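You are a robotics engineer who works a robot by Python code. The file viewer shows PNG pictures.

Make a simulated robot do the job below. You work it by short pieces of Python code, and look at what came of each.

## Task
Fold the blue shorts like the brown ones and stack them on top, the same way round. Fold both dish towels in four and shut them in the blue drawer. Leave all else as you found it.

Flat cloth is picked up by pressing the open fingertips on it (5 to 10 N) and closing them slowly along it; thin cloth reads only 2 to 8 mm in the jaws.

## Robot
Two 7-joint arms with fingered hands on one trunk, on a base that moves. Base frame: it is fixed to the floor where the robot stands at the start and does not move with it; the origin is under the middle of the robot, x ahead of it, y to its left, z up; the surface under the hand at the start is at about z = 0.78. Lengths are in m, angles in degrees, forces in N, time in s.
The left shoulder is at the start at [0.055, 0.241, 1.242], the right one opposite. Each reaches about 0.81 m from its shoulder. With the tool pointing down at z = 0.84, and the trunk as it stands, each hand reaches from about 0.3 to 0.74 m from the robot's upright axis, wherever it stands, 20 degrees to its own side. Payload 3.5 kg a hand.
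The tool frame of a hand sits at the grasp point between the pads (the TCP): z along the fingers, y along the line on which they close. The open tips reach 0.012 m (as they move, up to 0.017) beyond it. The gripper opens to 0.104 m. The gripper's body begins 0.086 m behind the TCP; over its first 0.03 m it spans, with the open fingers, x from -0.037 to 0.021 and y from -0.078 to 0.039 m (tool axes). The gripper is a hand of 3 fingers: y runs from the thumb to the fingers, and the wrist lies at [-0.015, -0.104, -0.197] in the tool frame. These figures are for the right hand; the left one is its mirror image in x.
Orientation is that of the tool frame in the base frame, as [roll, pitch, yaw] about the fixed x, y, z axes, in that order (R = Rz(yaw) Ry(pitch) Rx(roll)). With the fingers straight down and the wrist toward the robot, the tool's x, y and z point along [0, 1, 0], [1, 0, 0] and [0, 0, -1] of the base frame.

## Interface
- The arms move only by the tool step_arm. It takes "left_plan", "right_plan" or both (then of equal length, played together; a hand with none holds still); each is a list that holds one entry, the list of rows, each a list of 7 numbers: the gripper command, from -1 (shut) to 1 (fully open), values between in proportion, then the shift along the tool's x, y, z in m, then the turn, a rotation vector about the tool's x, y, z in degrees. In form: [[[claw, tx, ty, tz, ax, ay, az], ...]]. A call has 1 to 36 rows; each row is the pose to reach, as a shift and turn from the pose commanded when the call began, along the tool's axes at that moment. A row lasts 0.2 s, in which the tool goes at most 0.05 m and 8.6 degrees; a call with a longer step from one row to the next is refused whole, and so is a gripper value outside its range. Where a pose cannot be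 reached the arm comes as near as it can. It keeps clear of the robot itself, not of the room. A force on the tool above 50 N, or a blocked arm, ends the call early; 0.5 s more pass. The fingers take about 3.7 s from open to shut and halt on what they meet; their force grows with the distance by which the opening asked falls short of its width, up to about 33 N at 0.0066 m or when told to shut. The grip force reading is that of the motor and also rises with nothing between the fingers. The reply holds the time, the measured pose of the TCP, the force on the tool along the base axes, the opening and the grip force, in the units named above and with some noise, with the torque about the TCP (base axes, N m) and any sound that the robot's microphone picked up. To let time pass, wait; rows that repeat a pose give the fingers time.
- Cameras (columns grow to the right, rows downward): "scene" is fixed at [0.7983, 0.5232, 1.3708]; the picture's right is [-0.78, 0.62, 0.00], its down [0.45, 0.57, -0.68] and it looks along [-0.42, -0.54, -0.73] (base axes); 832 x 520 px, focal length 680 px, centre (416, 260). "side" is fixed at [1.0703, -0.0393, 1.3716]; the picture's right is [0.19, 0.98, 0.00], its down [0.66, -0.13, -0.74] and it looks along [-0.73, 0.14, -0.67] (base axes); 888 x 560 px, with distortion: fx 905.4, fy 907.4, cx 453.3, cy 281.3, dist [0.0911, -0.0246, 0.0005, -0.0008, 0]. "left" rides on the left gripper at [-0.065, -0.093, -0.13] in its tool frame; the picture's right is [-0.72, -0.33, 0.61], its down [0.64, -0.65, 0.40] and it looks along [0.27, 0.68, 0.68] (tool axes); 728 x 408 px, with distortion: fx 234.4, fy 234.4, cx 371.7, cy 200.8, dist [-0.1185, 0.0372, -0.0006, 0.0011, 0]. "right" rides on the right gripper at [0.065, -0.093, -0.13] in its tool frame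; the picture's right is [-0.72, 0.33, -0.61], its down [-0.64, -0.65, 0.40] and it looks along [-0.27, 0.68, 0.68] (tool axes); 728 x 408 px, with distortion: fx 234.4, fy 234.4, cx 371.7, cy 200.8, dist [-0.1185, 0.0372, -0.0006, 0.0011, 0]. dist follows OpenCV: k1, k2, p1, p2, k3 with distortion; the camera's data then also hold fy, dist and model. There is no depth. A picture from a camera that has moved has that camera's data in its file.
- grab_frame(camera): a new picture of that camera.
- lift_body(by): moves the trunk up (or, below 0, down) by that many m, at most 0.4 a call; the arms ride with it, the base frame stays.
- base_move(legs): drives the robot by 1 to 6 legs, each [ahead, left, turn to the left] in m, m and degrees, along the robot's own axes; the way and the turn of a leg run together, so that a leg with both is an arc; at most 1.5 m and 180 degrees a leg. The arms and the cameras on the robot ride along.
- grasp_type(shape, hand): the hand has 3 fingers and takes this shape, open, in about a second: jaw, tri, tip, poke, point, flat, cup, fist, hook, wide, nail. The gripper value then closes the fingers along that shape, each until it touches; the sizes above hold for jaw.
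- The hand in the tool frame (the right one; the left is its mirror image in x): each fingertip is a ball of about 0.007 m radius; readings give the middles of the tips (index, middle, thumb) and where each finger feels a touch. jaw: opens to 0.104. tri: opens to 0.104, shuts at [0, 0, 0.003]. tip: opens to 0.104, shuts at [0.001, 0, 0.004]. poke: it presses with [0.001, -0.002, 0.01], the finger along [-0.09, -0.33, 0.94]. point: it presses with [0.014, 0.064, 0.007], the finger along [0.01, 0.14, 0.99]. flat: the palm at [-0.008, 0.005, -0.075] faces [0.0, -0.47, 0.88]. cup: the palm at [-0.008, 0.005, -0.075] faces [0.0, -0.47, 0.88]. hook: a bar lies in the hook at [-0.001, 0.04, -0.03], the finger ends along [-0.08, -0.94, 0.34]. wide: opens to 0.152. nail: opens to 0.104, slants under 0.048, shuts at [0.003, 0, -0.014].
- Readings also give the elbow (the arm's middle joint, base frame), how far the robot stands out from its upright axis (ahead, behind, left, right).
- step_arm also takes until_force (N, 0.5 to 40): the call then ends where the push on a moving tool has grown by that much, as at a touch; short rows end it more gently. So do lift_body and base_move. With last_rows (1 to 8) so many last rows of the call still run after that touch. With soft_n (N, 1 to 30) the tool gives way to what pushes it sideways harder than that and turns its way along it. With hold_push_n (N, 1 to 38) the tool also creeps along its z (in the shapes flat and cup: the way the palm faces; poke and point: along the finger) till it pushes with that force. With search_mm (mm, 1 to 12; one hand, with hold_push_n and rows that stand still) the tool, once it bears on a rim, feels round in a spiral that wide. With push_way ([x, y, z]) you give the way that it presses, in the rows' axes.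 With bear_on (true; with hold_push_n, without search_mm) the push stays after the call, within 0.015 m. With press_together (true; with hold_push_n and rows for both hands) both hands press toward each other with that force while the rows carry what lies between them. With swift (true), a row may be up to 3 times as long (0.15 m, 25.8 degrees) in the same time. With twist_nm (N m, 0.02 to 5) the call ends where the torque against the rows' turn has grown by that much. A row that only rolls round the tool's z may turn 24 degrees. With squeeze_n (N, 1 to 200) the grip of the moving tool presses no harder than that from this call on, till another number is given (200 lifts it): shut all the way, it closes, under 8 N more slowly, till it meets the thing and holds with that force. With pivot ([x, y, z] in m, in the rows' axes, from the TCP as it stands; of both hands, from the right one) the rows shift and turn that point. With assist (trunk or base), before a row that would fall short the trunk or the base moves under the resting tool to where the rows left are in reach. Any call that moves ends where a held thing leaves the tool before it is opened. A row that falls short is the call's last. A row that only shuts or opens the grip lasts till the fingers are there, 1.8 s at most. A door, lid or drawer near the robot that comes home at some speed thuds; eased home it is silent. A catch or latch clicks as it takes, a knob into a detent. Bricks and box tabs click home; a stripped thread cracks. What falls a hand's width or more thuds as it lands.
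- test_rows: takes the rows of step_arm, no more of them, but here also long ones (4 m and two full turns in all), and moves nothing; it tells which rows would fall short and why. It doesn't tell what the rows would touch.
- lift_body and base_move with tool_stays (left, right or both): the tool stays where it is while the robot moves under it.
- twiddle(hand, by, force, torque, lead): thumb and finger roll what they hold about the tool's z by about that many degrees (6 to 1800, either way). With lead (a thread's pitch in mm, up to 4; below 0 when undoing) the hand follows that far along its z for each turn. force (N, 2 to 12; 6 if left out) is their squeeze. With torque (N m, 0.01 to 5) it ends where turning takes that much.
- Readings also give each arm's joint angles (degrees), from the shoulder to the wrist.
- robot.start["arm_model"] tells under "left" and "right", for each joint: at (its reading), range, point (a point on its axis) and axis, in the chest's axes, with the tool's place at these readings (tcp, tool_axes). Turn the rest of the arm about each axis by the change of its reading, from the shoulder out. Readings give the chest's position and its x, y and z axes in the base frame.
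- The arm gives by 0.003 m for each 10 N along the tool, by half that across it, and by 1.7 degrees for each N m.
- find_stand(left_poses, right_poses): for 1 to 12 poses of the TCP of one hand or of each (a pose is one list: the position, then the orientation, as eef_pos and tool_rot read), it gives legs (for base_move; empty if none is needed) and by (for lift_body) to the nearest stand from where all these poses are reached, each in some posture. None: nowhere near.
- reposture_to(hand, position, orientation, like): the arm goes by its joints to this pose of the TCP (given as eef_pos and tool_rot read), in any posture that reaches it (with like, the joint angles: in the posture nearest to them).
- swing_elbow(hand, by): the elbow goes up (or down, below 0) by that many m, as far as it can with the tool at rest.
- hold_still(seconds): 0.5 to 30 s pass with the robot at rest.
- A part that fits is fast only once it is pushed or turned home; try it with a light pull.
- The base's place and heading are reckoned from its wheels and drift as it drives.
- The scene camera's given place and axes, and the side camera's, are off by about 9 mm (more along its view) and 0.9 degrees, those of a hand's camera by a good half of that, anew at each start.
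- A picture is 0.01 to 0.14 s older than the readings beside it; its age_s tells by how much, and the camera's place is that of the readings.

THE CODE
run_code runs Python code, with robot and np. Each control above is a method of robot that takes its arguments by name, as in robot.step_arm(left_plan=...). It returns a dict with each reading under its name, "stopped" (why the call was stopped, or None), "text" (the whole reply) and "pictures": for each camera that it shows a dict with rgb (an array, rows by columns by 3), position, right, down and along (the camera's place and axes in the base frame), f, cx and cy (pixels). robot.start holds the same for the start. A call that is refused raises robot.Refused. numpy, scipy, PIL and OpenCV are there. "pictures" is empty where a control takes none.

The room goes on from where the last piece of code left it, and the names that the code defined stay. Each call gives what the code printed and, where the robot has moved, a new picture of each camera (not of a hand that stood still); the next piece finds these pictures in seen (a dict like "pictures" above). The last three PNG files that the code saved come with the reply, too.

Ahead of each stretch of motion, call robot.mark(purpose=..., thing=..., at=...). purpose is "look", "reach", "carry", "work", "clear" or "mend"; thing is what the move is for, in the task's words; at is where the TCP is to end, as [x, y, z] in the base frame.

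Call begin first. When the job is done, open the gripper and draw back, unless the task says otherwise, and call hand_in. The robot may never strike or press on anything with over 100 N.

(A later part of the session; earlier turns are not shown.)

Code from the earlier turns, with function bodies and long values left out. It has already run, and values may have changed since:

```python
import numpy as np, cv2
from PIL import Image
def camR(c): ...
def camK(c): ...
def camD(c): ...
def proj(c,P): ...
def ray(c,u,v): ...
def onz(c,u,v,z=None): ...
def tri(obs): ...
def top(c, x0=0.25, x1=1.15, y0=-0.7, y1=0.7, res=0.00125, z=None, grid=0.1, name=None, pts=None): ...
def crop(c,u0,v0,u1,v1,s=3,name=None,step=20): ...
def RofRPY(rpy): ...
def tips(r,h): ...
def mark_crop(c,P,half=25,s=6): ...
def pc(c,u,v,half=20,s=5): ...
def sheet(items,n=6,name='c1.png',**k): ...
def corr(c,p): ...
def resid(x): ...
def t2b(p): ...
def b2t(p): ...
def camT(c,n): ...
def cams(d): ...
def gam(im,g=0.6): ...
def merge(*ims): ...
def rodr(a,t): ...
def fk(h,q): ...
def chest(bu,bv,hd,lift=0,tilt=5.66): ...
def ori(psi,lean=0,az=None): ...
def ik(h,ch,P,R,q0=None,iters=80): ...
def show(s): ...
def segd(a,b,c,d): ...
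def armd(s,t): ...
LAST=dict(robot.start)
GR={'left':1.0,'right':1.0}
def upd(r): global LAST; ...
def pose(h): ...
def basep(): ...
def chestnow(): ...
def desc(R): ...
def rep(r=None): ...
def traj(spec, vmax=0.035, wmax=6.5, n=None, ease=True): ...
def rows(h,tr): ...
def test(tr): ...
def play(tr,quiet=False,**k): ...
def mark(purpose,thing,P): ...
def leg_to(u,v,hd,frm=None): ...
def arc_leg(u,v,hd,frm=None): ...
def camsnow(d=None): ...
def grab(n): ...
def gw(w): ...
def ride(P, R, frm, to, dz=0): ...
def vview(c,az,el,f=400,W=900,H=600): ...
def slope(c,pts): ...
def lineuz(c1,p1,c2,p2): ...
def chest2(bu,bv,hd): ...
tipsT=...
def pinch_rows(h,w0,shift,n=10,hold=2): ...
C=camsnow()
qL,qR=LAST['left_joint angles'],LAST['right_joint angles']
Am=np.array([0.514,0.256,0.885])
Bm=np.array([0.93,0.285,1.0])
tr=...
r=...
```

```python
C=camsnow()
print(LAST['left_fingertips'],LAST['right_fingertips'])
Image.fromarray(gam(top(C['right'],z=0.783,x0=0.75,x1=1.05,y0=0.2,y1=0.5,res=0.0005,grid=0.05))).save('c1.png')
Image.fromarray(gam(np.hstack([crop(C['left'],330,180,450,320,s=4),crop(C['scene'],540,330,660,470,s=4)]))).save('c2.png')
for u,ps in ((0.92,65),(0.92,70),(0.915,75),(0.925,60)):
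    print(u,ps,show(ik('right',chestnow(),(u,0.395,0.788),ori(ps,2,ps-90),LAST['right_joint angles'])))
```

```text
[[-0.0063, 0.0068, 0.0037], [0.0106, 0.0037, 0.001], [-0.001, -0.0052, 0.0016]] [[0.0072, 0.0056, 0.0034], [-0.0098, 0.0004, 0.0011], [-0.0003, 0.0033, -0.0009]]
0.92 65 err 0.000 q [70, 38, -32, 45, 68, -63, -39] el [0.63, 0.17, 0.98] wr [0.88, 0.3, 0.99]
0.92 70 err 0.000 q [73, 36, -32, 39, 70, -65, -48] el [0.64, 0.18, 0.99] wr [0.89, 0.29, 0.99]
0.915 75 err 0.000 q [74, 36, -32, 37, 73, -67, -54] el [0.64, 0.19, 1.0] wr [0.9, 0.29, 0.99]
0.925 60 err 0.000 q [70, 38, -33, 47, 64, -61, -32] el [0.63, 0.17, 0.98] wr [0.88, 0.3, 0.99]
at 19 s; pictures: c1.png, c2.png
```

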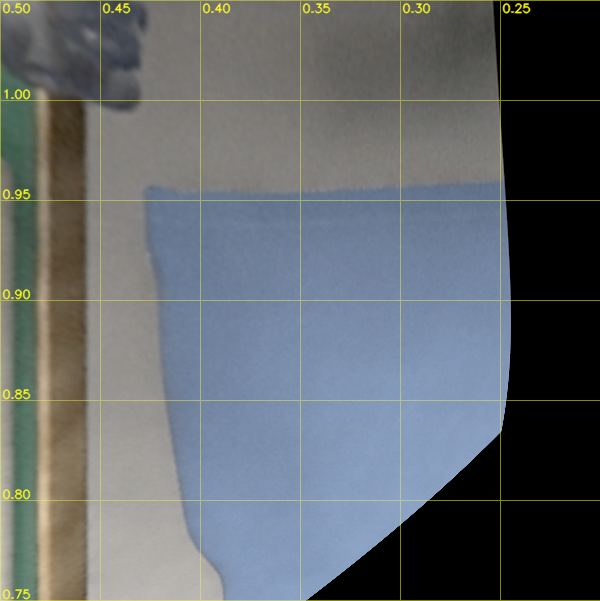

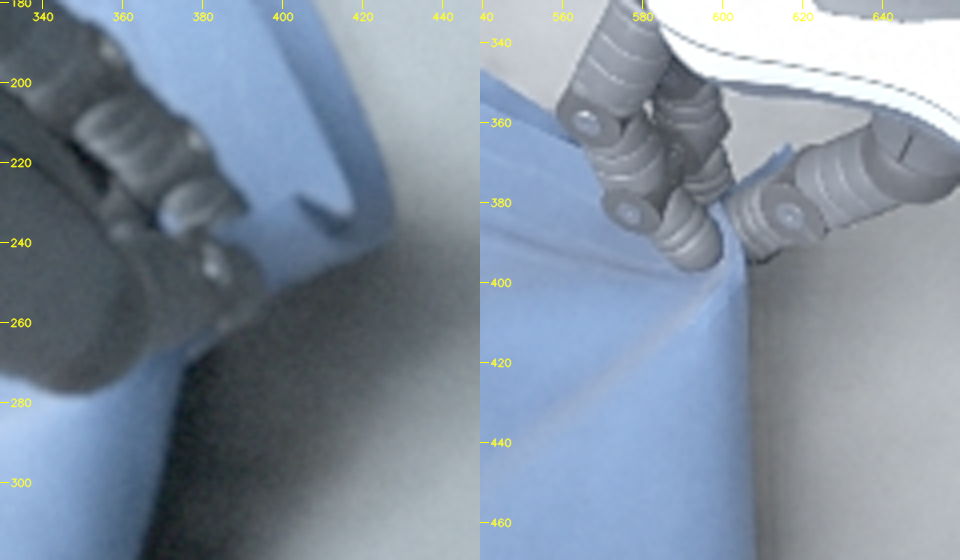

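```python
def press_pinch(hs,w0,shifts,F=6,npress=4,n=None):
    n=n or int(np.ceil(w0/0.0046))
    pl={}
    for h,s in zip(hs,shifts):
        pl[h+'_plan']=[[[gw(w0),0,0,0,0,0,0]]*npress+pinch_rows(h,w0,s,n)[0]]
    r=upd(robot.step_arm(**pl,hold_push_n=F))
    for h in hs: GR[h]=-1
    rep(r)
    for h in hs: print(h,'tips tool',LAST[h+'_fingertips'],'\n',tipsT(h).round(4).tolist())
    return r
B=np.array([0.915,0.397,0.797]); RB=ori(70,1,-20)
tr=traj({'right':[((0.922,0.385,0.855),ori(75,9,-12),gw(0.035)),((0.916,0.396,0.825),RB,gw(0.06)),(B,RB,gw(0.06))]},vmax=0.02)
r=test(tr)
if 'short' not in r['text']:
    mark('mend','blue shorts',B)
    r=play(tr); print(tipsT('right').round(4))
    r=press_pinch(['right'],0.06,[-0.02],F=6)
    C=camsnow(r['pictures'])
    Image.fromarray(gam(crop(C['right'],290,170,450,330,s=5))).save('c1.png')
```

```text
14 rows: every row is in reach
right fingertips at the last pose, as now bent (base frame): [[0.812, 0.577, 0.793], [0.829, 0.571, 0.797], [0.819, 0.575, 0.799]]
stopped: None | clock 21.9
  right joints allow a turn about the tool's z of : [120.0, -10.0]
  left [0.5157, 0.2702, 0.8286] (np.float64(-84.1), np.float64(4.4), -87) w 0.0003 g 32.7 F [-0.1, -0.1, -0.1] el [0.33, 0.6, 1.0] q [82, -20, -86, 74, 91, -60, -36]
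  right [0.9148, 0.3971, 0.7971] (np.float64(70.0), np.float64(0.9), -33) w 0.0582 g 0.0 F [0.0, 0.5, 0.2] el [0.64, 0.18, 0.99] q [72, 37, -31, 42, 70, -67, -46]
  base [0.122, 0.291, 38.7] chest [0.187, 0.342, 1.104] tilt 12.9 [-0.197, 0.557]
[[0.9222 0.4339 0.7929]
 [0.9383 0.4277 0.793 ]
 [0.9027 0.3608 0.7946]]
stopped: None | clock 26.4
  left_mean force : [0.37, -0.27, -0.24]
  right_mean force : [-1.87, 1.29, 7.02]
  right joints allow a turn about the tool's z of : [130.0, -10.0]
  left [0.5151, 0.2702, 0.8288] (np.float64(-84.1), np.float64(4.4), -85) w 0.0003 g 33.3 F [0.5, -0.2, -0.1] el [0.33, 0.6, 1.0] q [82, -20, -86, 74, 91, -60, -36]
  right [0.9082, 0.3805, 0.7918] (np.float64(70.0), np.float64(1.2), 4) w 0.0036 g 32.7 F [-1.5, 1.7, 7.3] el [0.63, 0.16, 0.98] q [68, 40, -30, 48, 71, -66, -44]
  base [0.122, 0.291, 38.7] chest [0.186, 0.342, 1.104] tilt 12.9 [-0.197, 0.557]
right tips tool [[0.0083, 0.0073, 0.0028], [-0.0129, 0.0123, 0.004], [-0.0039, 0.0031, -0.0025]] 
 [[0.9029, 0.3902, 0.7889], [0.9246, 0.3876, 0.7882], [0.9129, 0.3821, 0.7944]]
at 26 s; pictures: scene, right, side, c1.png
```

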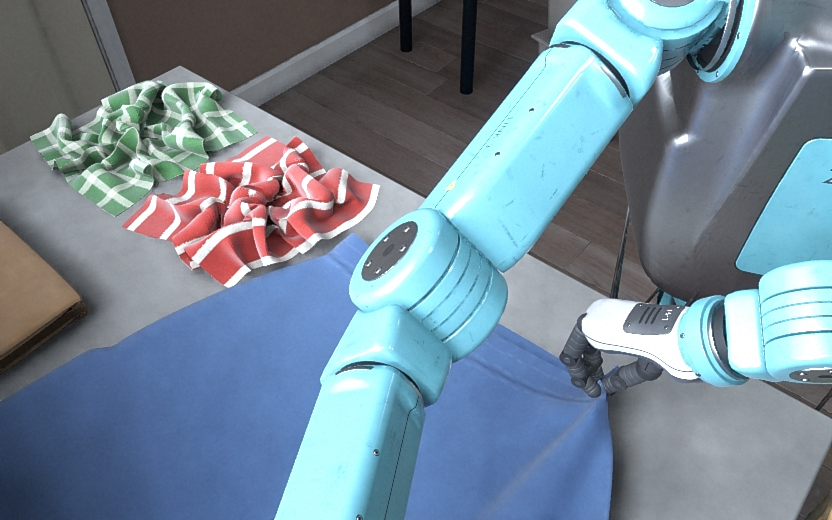

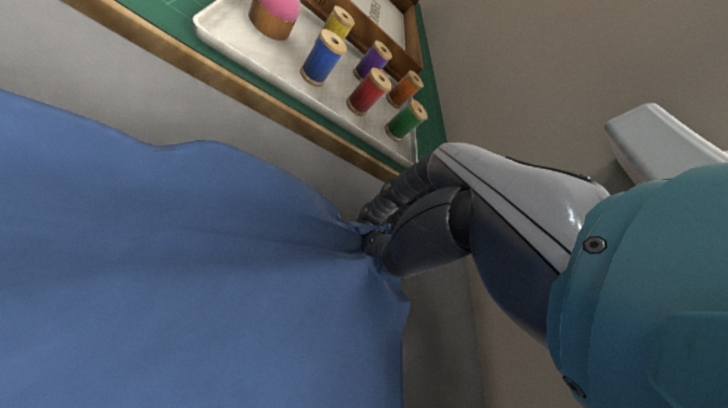

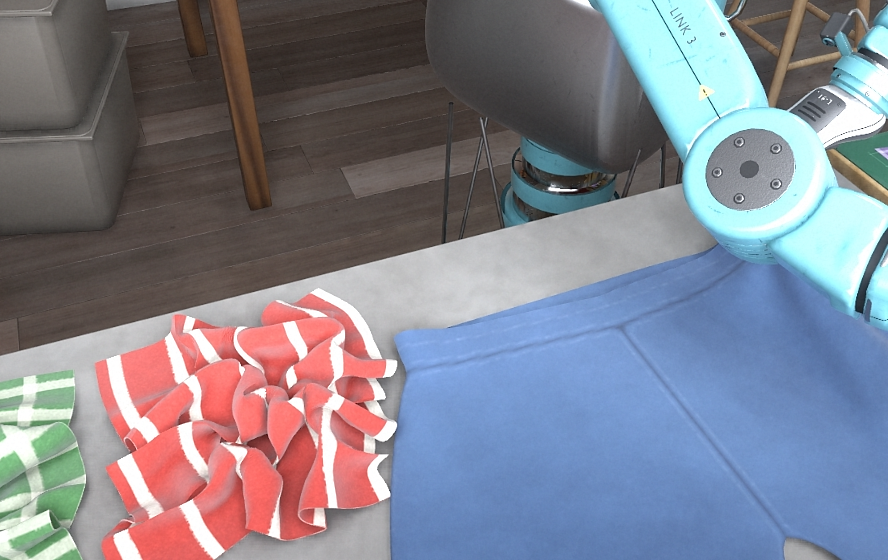

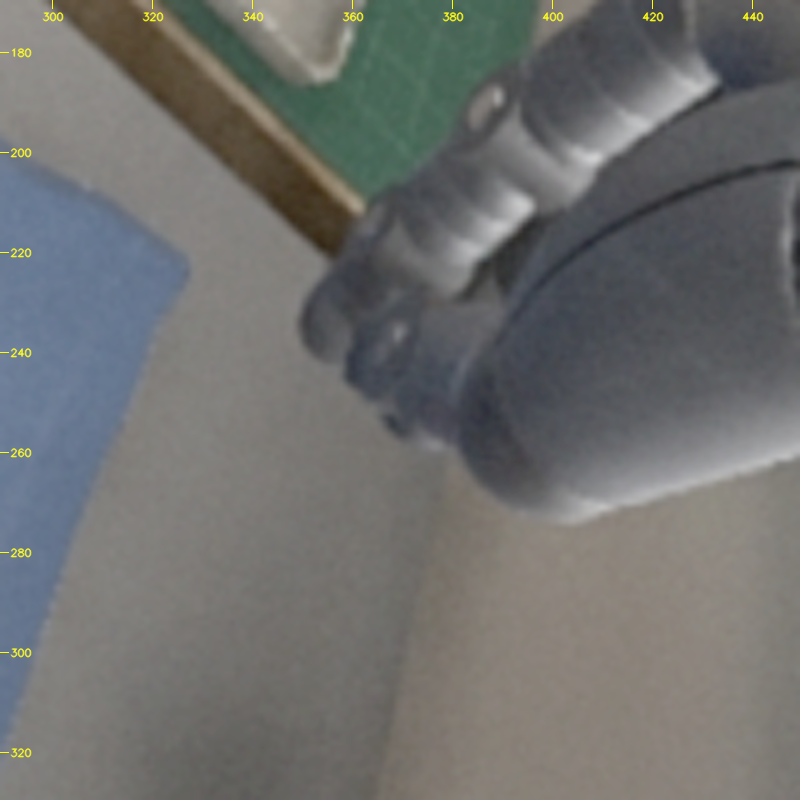

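```python
def fresh(*ns): return {n:grab(n) for n in (ns or ('scene','side','left','right'))}
Am=np.array([0.514,0.258,0.885]); Bm=np.array([0.91,0.29,0.99])
tr=traj({'left':[((0.515,0.267,0.85),ori(-84,6,-84),None),(Am,ori(-84,10,-84),None)],'right':[((0.909,0.355,0.885),ori(72,7,10),None),(Bm,ori(75,15,20),None)]},vmax=0.022)
r=test(tr)
if 'short' not in r['text']:
    mark('work','blue shorts',Bm)
    r=play(tr)
    C=fresh()
    kw=dict(x0=0.35,x1=1.0,y0=-0.3,y1=0.5,res=0.001,grid=0.05,z=0.783)
    Image.fromarray(top(C['scene'],**kw)).save('c1.png'); Image.fromarray(top(C['side'],**kw)).save('c2.png')
```

```text
13 rows: every row is in reach
left fingertips at the last pose, as now bent (base frame): [[0.45, 0.345, 0.882], [0.464, 0.355, 0.883], [0.45, 0.359, 0.882]]
right fingertips at the last pose, as now bent (base frame): [[0.828, 0.473, 0.982], [0.849, 0.476, 0.986], [0.838, 0.466, 0.989]]
stopped: None | clock 29.6
  left joints allow a turn about the tool's z of : [10.0, -70.0]
  right joints allow a turn about the tool's z of : [120.0, -40.0]
  left [0.5144, 0.2582, 0.8843] (np.float64(-84.0), np.float64(9.7), -84) w 0.0003 g 33.0 F [1.4, -0.9, -0.5] el [0.34, 0.61, 1.05] q [92, -19, -88, 78, 103, -53, -34]
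  right [0.911, 0.2891, 0.9859] (np.float64(75.1), np.float64(14.6), 19) w 0.0033 g 33.2 F [-1.1, -0.1, -1.3] el [0.63, 0.06, 1.03] q [70, 60, -20, 72, 80, -80, -44]
  base [0.122, 0.291, 38.7] chest [0.187, 0.342, 1.104] tilt 12.9 [-0.197, 0.557]
at 30 s; pictures: scene, right, left, side, c1.png, c2.png
```

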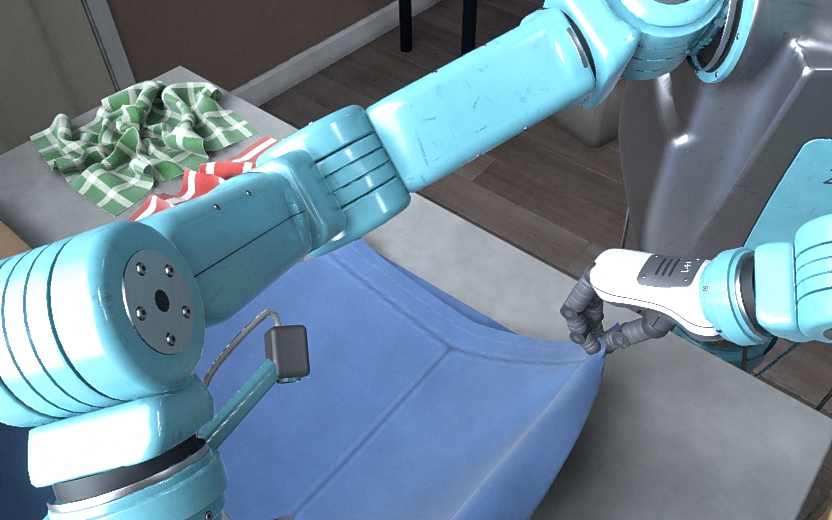

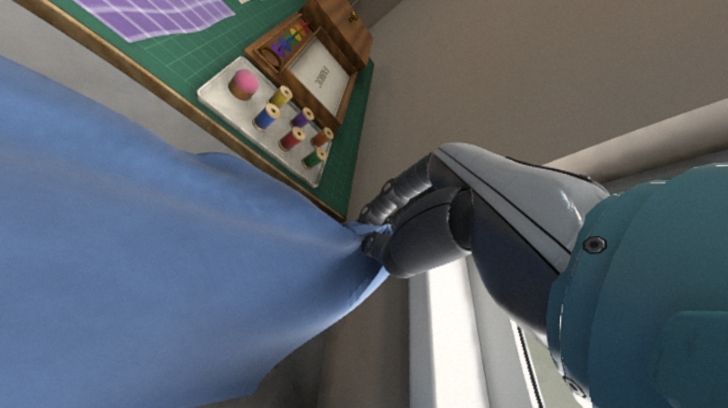

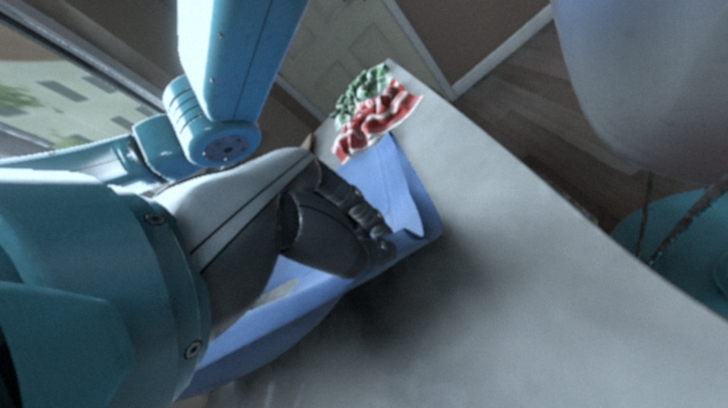

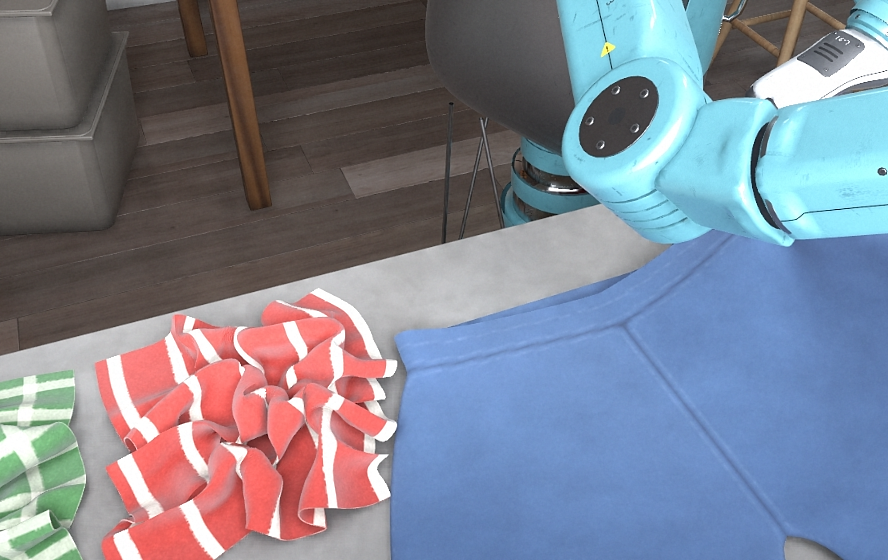

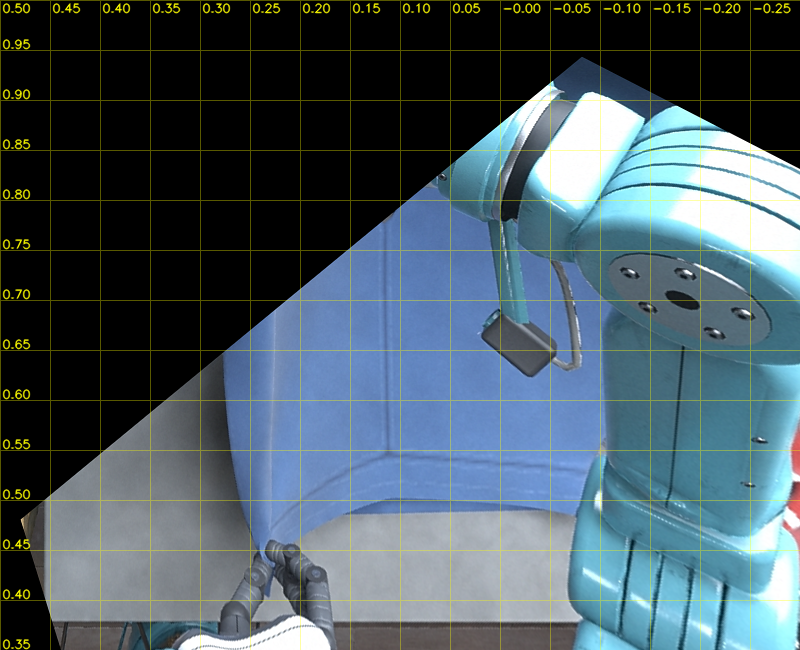

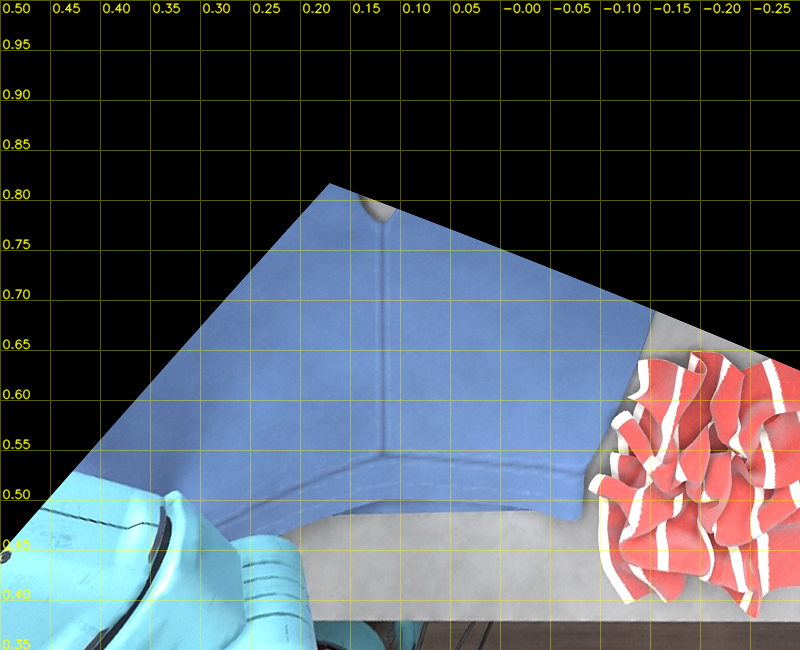

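```python
ST2=(0.13,0.045,32.0)
print([ride(*pose(h),basep(),ST2)[0].round(3) for h in ('left','right')])
leg=arc_leg(*ST2); print(leg)
mark('work','blue shorts',ride(*pose('right'),basep(),ST2)[0])
r=upd(robot.base_move(legs=[leg])); rep(r)
C=fresh()
kw=dict(x0=0.35,x1=1.05,y0=-0.35,y1=0.4,res=0.001,grid=0.05,z=0.783)
Image.fromarray(top(C['scene'],**kw)).save('c1.png'); Image.fromarray(gam(top(C['right'],**kw))).save('c2.png')
```

```text
[array([ 0.515, -0.033,  0.884]), array([ 0.913, -0.049,  0.986])]
[-0.13606216458503886, -0.20478638140949845, -6.700000000000003]
stopped: None | clock 32.5
  left [0.5155, -0.0348, 0.8848] (np.float64(-90.8), np.float64(9.9), -91) w 0.0003 g 32.7 F [0.5, -0.3, 0.1] el [0.38, 0.34, 1.05] q [92, -19, -87, 78, 103, -53, -34]
  right [0.9125, -0.0506, 0.9859] (np.float64(68.3), np.float64(14.6), 12) w 0.0033 g 33.4 F [-0.9, 0.1, -1.4] el [0.61, -0.24, 1.03] q [70, 60, -19, 72, 80, -80, -44]
  base [0.129, 0.044, 32.0] chest [0.2, 0.087, 1.104] tilt 12.9 [-0.198, 0.556]
at 33 s; pictures: scene, right, left, side, c1.png, c2.png
```

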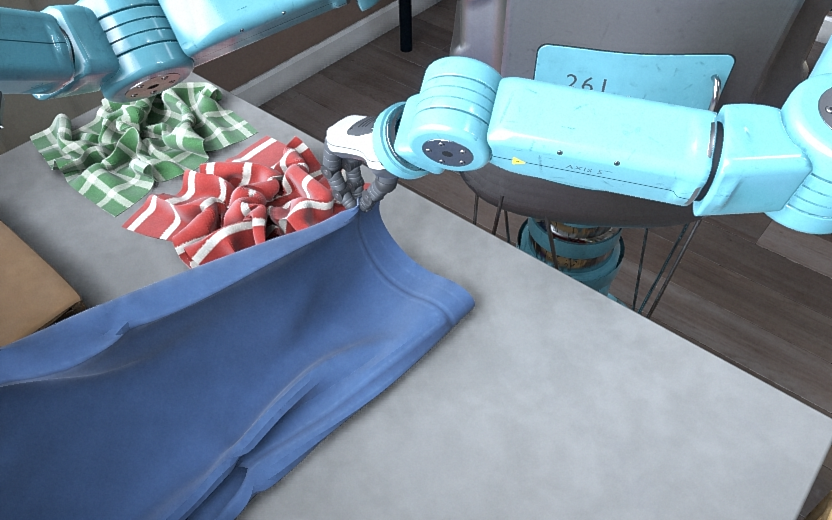

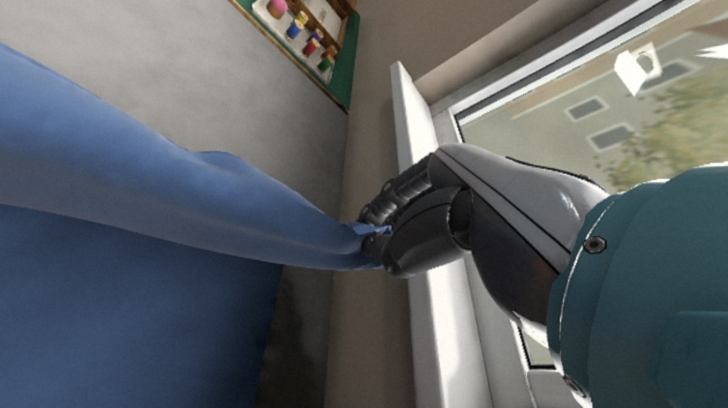

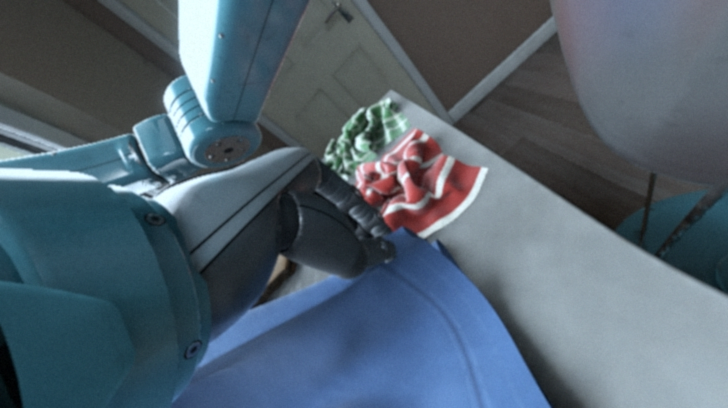

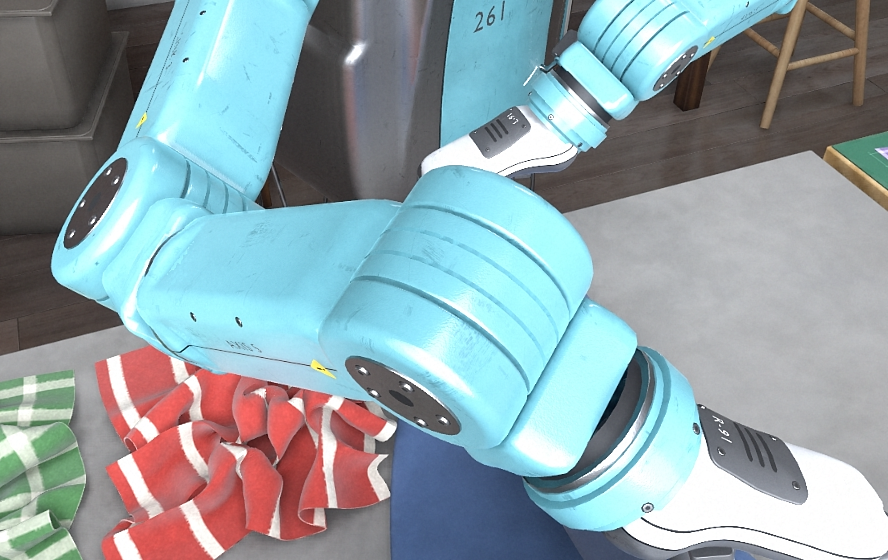

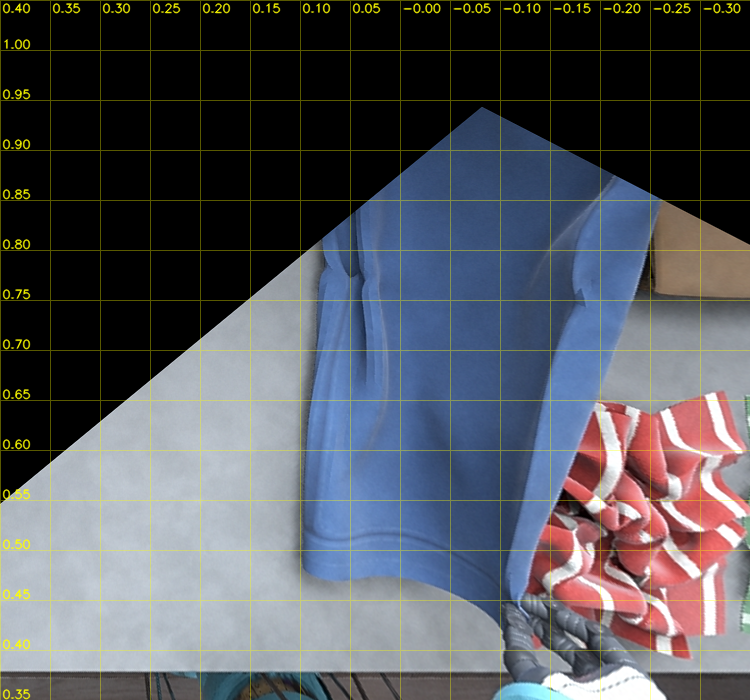

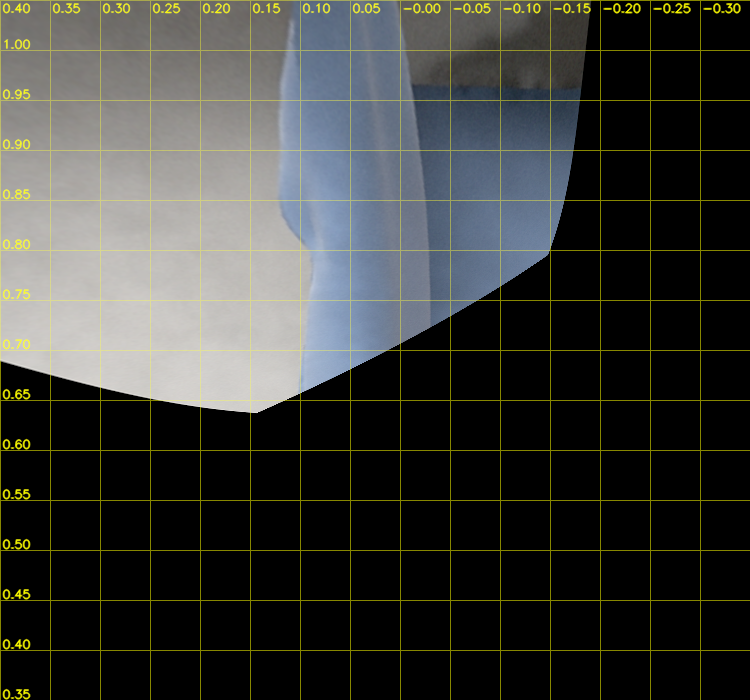

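```python
Image.fromarray(gam(crop(C['scene'],150,180,500,520,s=3),0.7)).save('c1.png')
kw=dict(x0=0.38,x1=0.8,y0=-0.25,y1=0.2,res=0.0006,grid=0.05,z=0.785)
Image.fromarray(gam(top(C['left'],**kw))).save('c2.png')
Image.fromarray(gam(C['right']['rgb'],0.5)).resize((1092,612)).save('c3.png')
```

```text
at 33 s; pictures: c1.png, c2.png, c3.png
```

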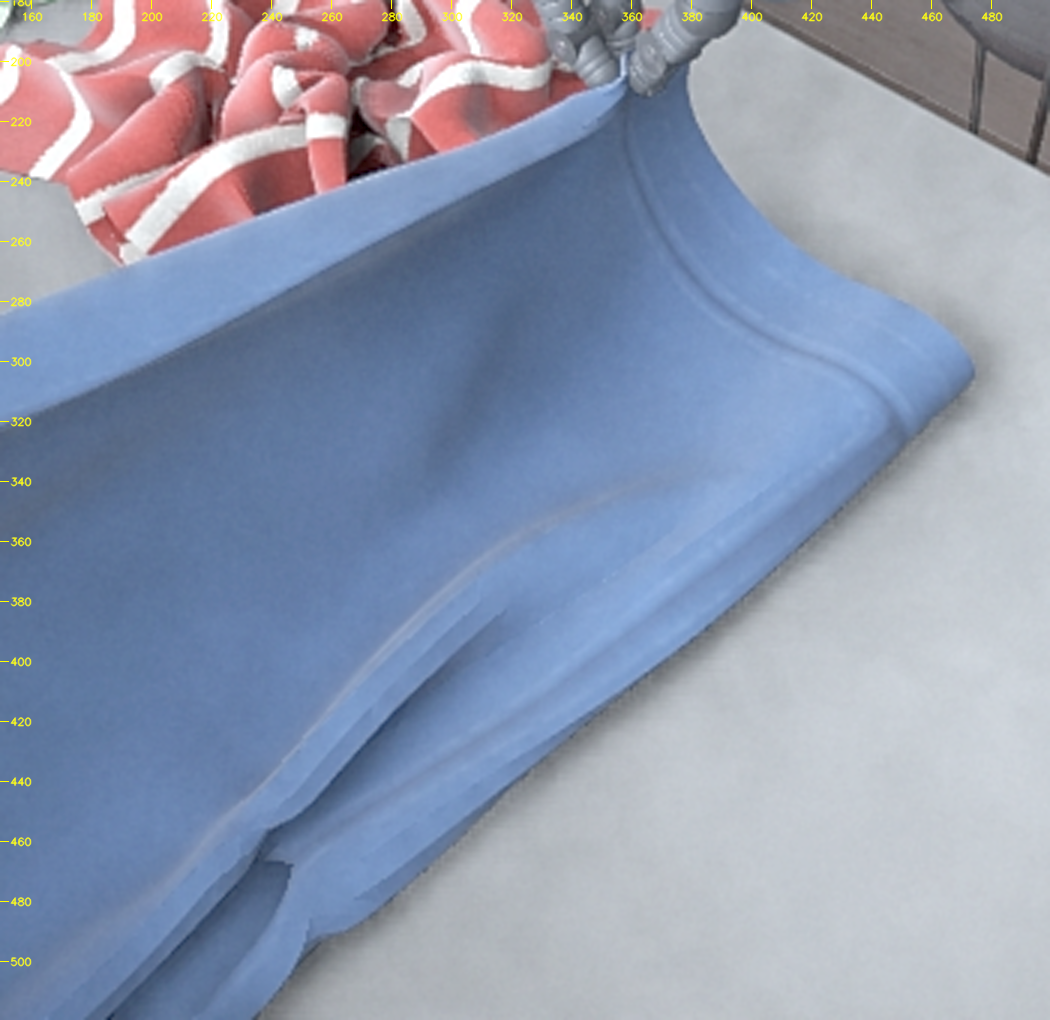

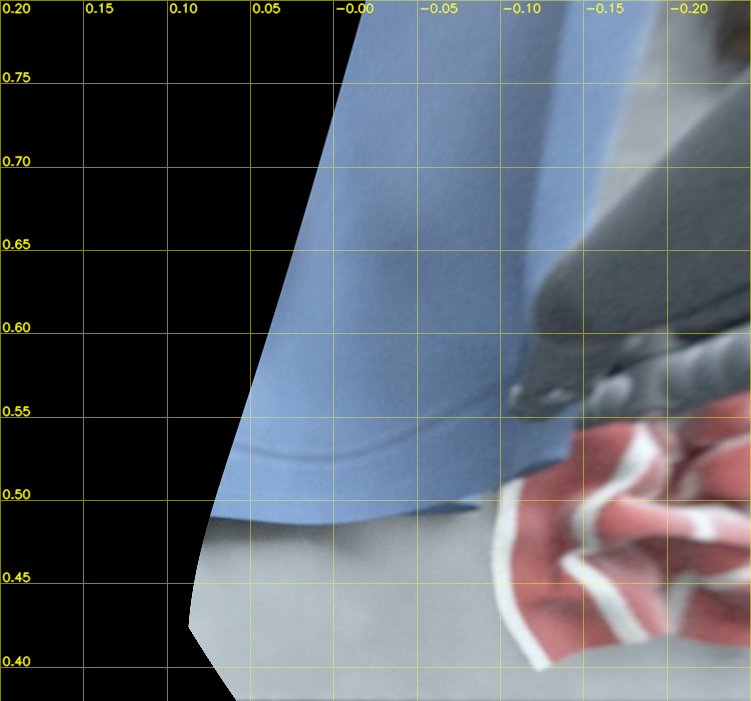

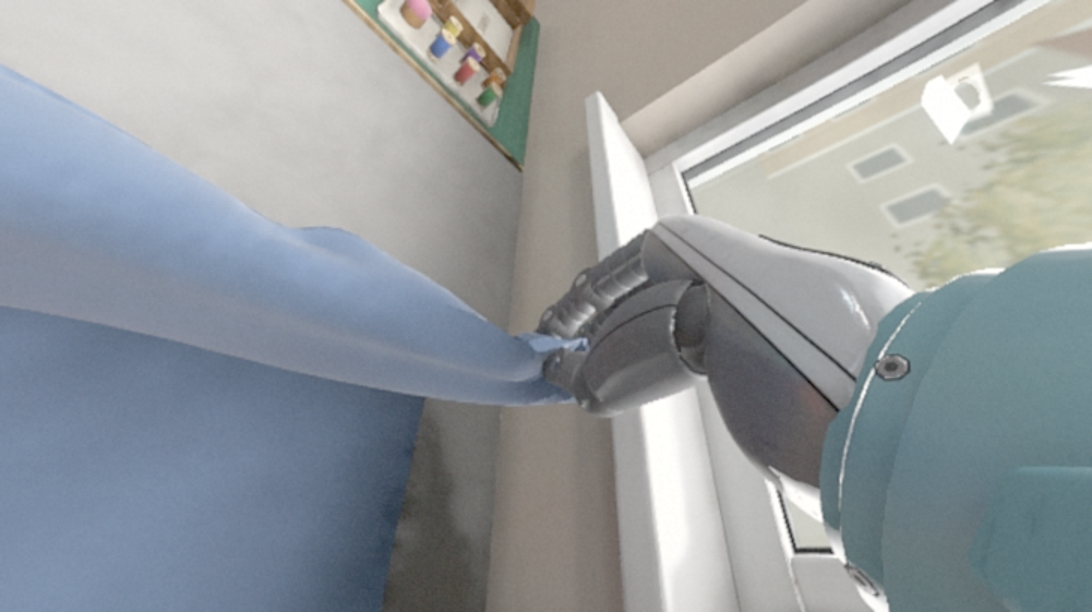

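```python
Am=np.array([0.518,-0.035,0.835]); Bm=np.array([0.91,-0.085,0.865])
tr=traj({'left':[((0.517,-0.03,0.86),ori(-90,7,-90),None),(Am,ori(-90,5,-90),None)],'right':[((0.91,-0.05,0.92),ori(75,18,20),None),(Bm,ori(80,22,25),None)]},vmax=0.02)
r=test(tr)
if 'short' not in r['text']:
    mark('work','blue shorts',Bm)
    r=play(tr)
    C=fresh()
    kw=dict(x0=0.35,x1=1.05,y0=-0.35,y1=0.3,res=0.001,grid=0.05,z=0.79)
    Image.fromarray(gam(top(C['scene'],**kw),0.7)).save('c1.png'); Image.fromarray(gam(top(C['right'],**kw))).save('c2.png')
```

```text
9 rows: every row is in reach
left fingertips at the last pose, as now bent (base frame): [[0.51, 0.06, 0.832], [0.526, 0.067, 0.833], [0.513, 0.074, 0.833]]
right fingertips at the last pose, as now bent (base frame): [[0.901, 0.106, 0.861], [0.921, 0.111, 0.868], [0.912, 0.1, 0.869]]
stopped: None | clock 35.4
  left joints allow a turn about the tool's z of : [0.0, -70.0]
  right joints allow a turn about the tool's z of : [230.0, -50.0]
  left [0.5179, -0.0351, 0.8351] (np.float64(-90.0), np.float64(5.1), -89) w 0.0003 g 33.2 F [0.2, 0.1, 0.5] el [0.38, 0.32, 1.03] q [89, -22, -92, 74, 99, -52, -34]
  right [0.9095, -0.0854, 0.8646] (np.float64(79.9), np.float64(22.0), 24) w 0.0033 g 33.0 F [-0.1, 0.2, -0.3] el [0.57, -0.27, 0.98] q [45, 60, -8, 67, 94, -68, -74]
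  base [0.129, 0.044, 32.0] chest [0.2, 0.087, 1.104] tilt 12.9 [-0.198, 0.556]
at 36 s; pictures: scene, right, left, side, c1.png, c2.png
```

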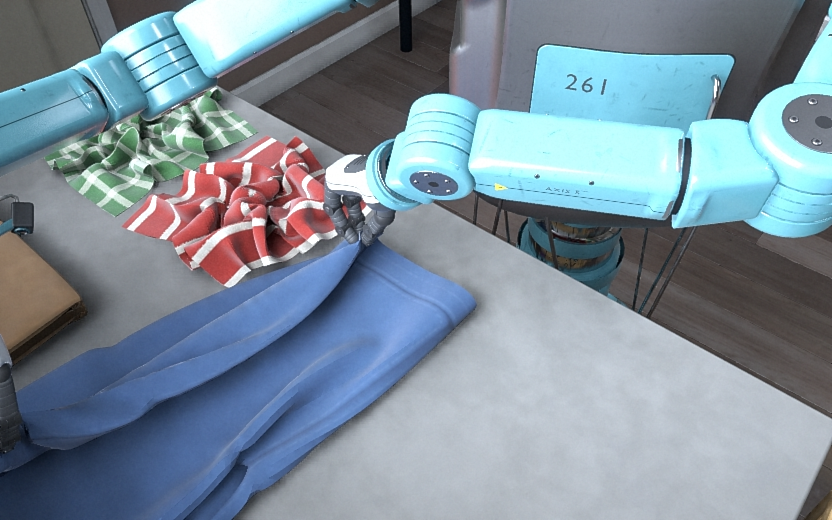

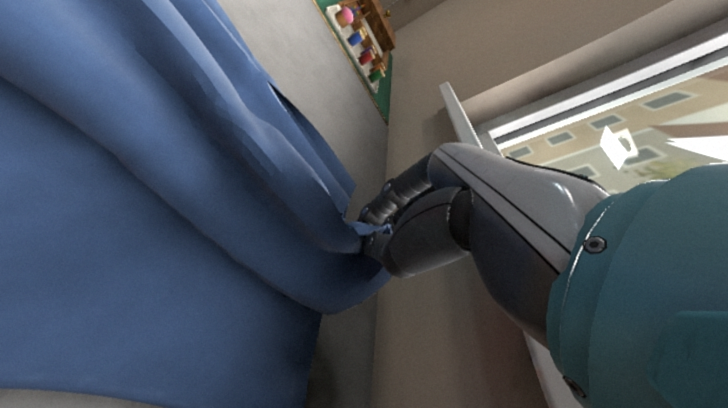

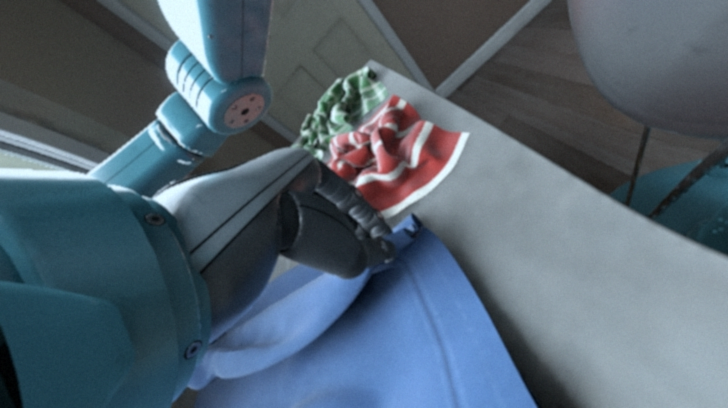

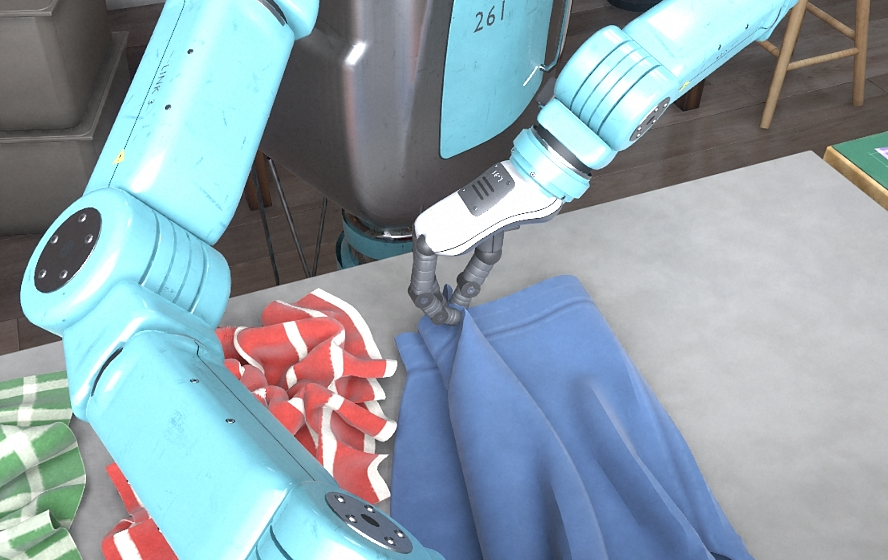

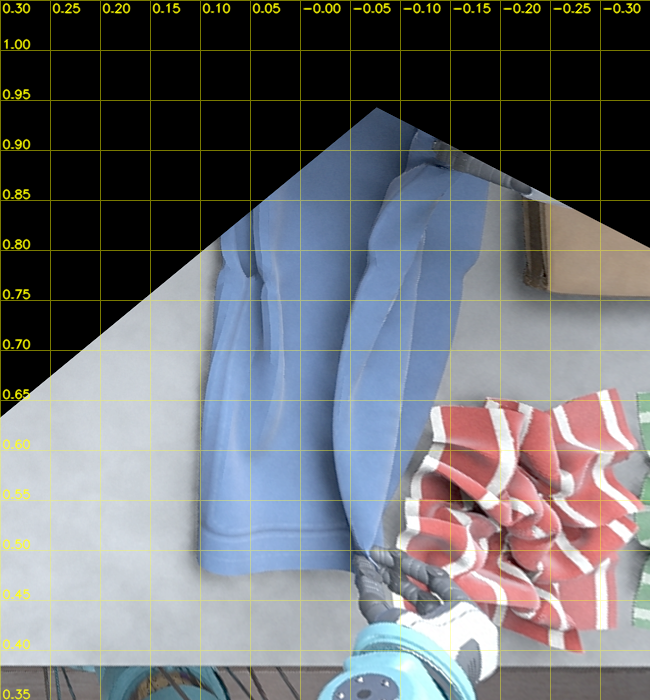

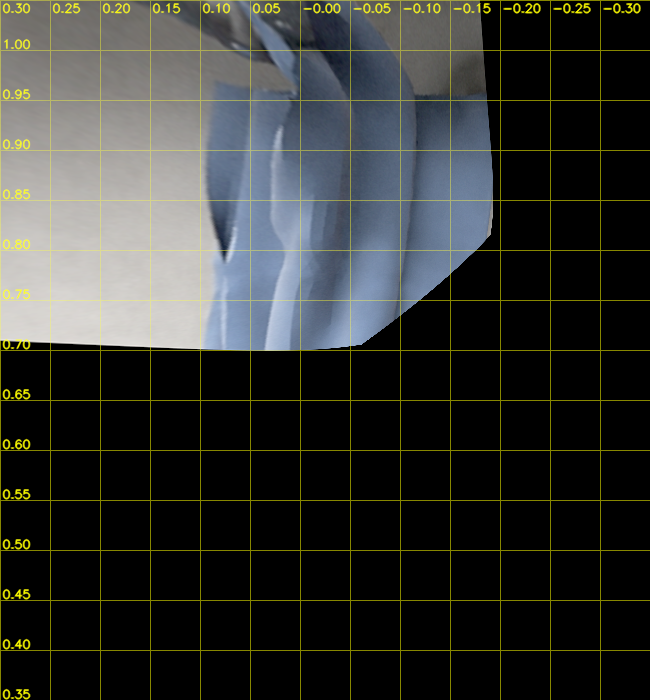

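```python
Am=np.array([0.518,-0.062,0.803]); Bm=np.array([0.912,-0.165,0.808])
tr=traj({'left':[((0.518,-0.052,0.822),ori(-90,9,-90),None),(Am,ori(-90,9,-90),None)],'right':[((0.912,-0.135,0.84),ori(83,25,30),None),(Bm,ori(86,28,35),None)]},vmax=0.016)
r=test(tr)
if 'short' not in r['text']:
    mark('work','blue shorts',Bm)
    r=play(tr)
    C=fresh()
    kw=dict(x0=0.35,x1=1.05,y0=-0.35,y1=0.3,res=0.001,grid=0.05,z=0.79)
    Image.fromarray(gam(top(C['scene'],**kw),0.7)).save('c1.png'); Image.fromarray(gam(top(C['right'],**kw))).save('c2.png')
```

```text
8 rows: left hand would fall short: row 7, 8 (row 7: joint 2 at its end (1 is at the shoulder); short by 0.007 m and 0.0 degrees; no clear posture reaches the last pose from here; it does with the base -0.071 m ahead and -0.071 to the left; it does with the tool turned by [3.0, -15.0, 2.0] degrees about the base axes; with assist the robot looks for a place from which the rows are in reach)
left fingertips at the last pose, as now bent (base frame): [[0.516, 0.033, 0.8], [0.532, 0.041, 0.801], [0.518, 0.047, 0.8]]
right fingertips at the last pose, as now bent (base frame): [[0.919, 0.028, 0.805], [0.938, 0.035, 0.813], [0.929, 0.023, 0.812]]
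at 36 s; pictures: scene, side
```

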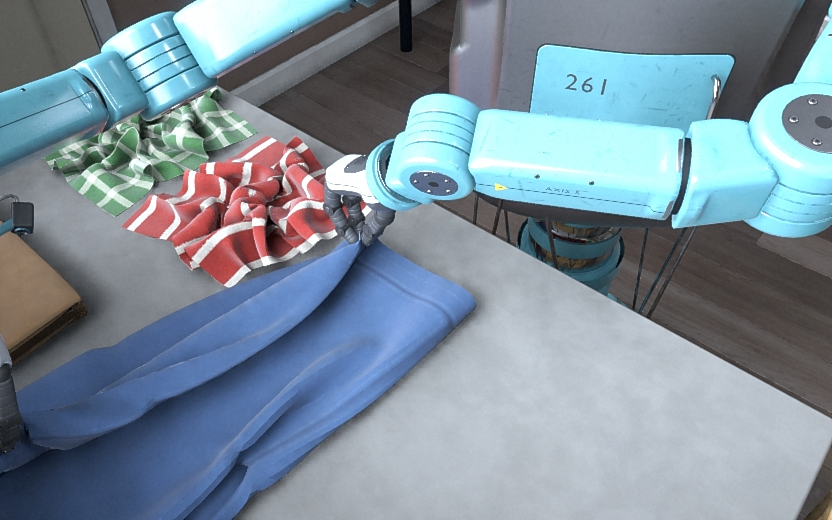

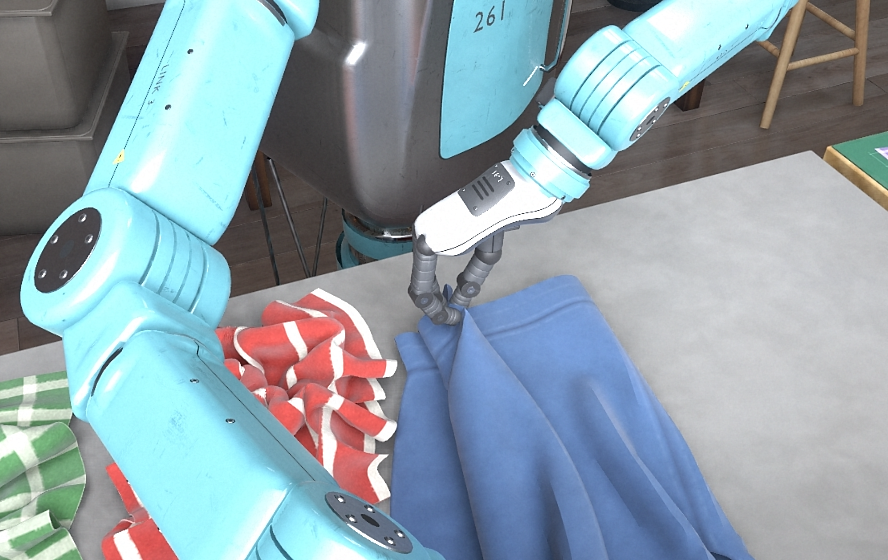

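```python
tr=traj({'left':[((0.518,-0.052,0.822),ori(-88,11,-55),None),(Am,ori(-86,14,-45),None)],'right':[((0.912,-0.135,0.84),ori(83,25,30),None),(Bm,ori(86,28,35),None)]},vmax=0.016)
r=test(tr)
if 'short' not in r['text']:
    mark('work','blue shorts',Bm)
    r=play(tr)
    C=fresh()
    kw=dict(x0=0.35,x1=1.05,y0=-0.35,y1=0.3,res=0.001,grid=0.05,z=0.79)
    Image.fromarray(gam(top(C['scene'],**kw),0.7)).save('c1.png'); Image.fromarray(gam(top(C['right'],**kw))).save('c2.png')
```

```text
8 rows: every row is in reach
left fingertips at the last pose, as now bent (base frame): [[0.517, 0.033, 0.799], [0.532, 0.042, 0.803], [0.518, 0.047, 0.8]]
right fingertips at the last pose, as now bent (base frame): [[0.919, 0.028, 0.805], [0.938, 0.035, 0.813], [0.929, 0.023, 0.812]]
stopped: None | clock 37.7
  left joints allow a turn about the tool's z of : [10.0, -60.0]
  right joints allow a turn about the tool's z of : [50.0, -10.0]
  left [0.5179, -0.0622, 0.8036] (np.float64(-86.2), np.float64(13.7), -46) w 0.0003 g 32.9 F [1.8, -0.6, 1.3] el [0.37, 0.32, 0.98] q [77, -20, -92, 80, 75, -45, -25]
  right [0.9123, -0.1641, 0.8082] (np.float64(86.0), np.float64(28.0), 35) w 0.0033 g 32.9 F [-1.8, 0.3, 0.2] el [0.58, -0.26, 0.98] q [48, 57, -2, 38, 103, -78, -109]
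  base [0.129, 0.044, 32.0] chest [0.2, 0.087, 1.104] tilt 12.9 [-0.198, 0.556]
at 40 s; pictures: scene, right, left, side, c1.png, c2.png
```

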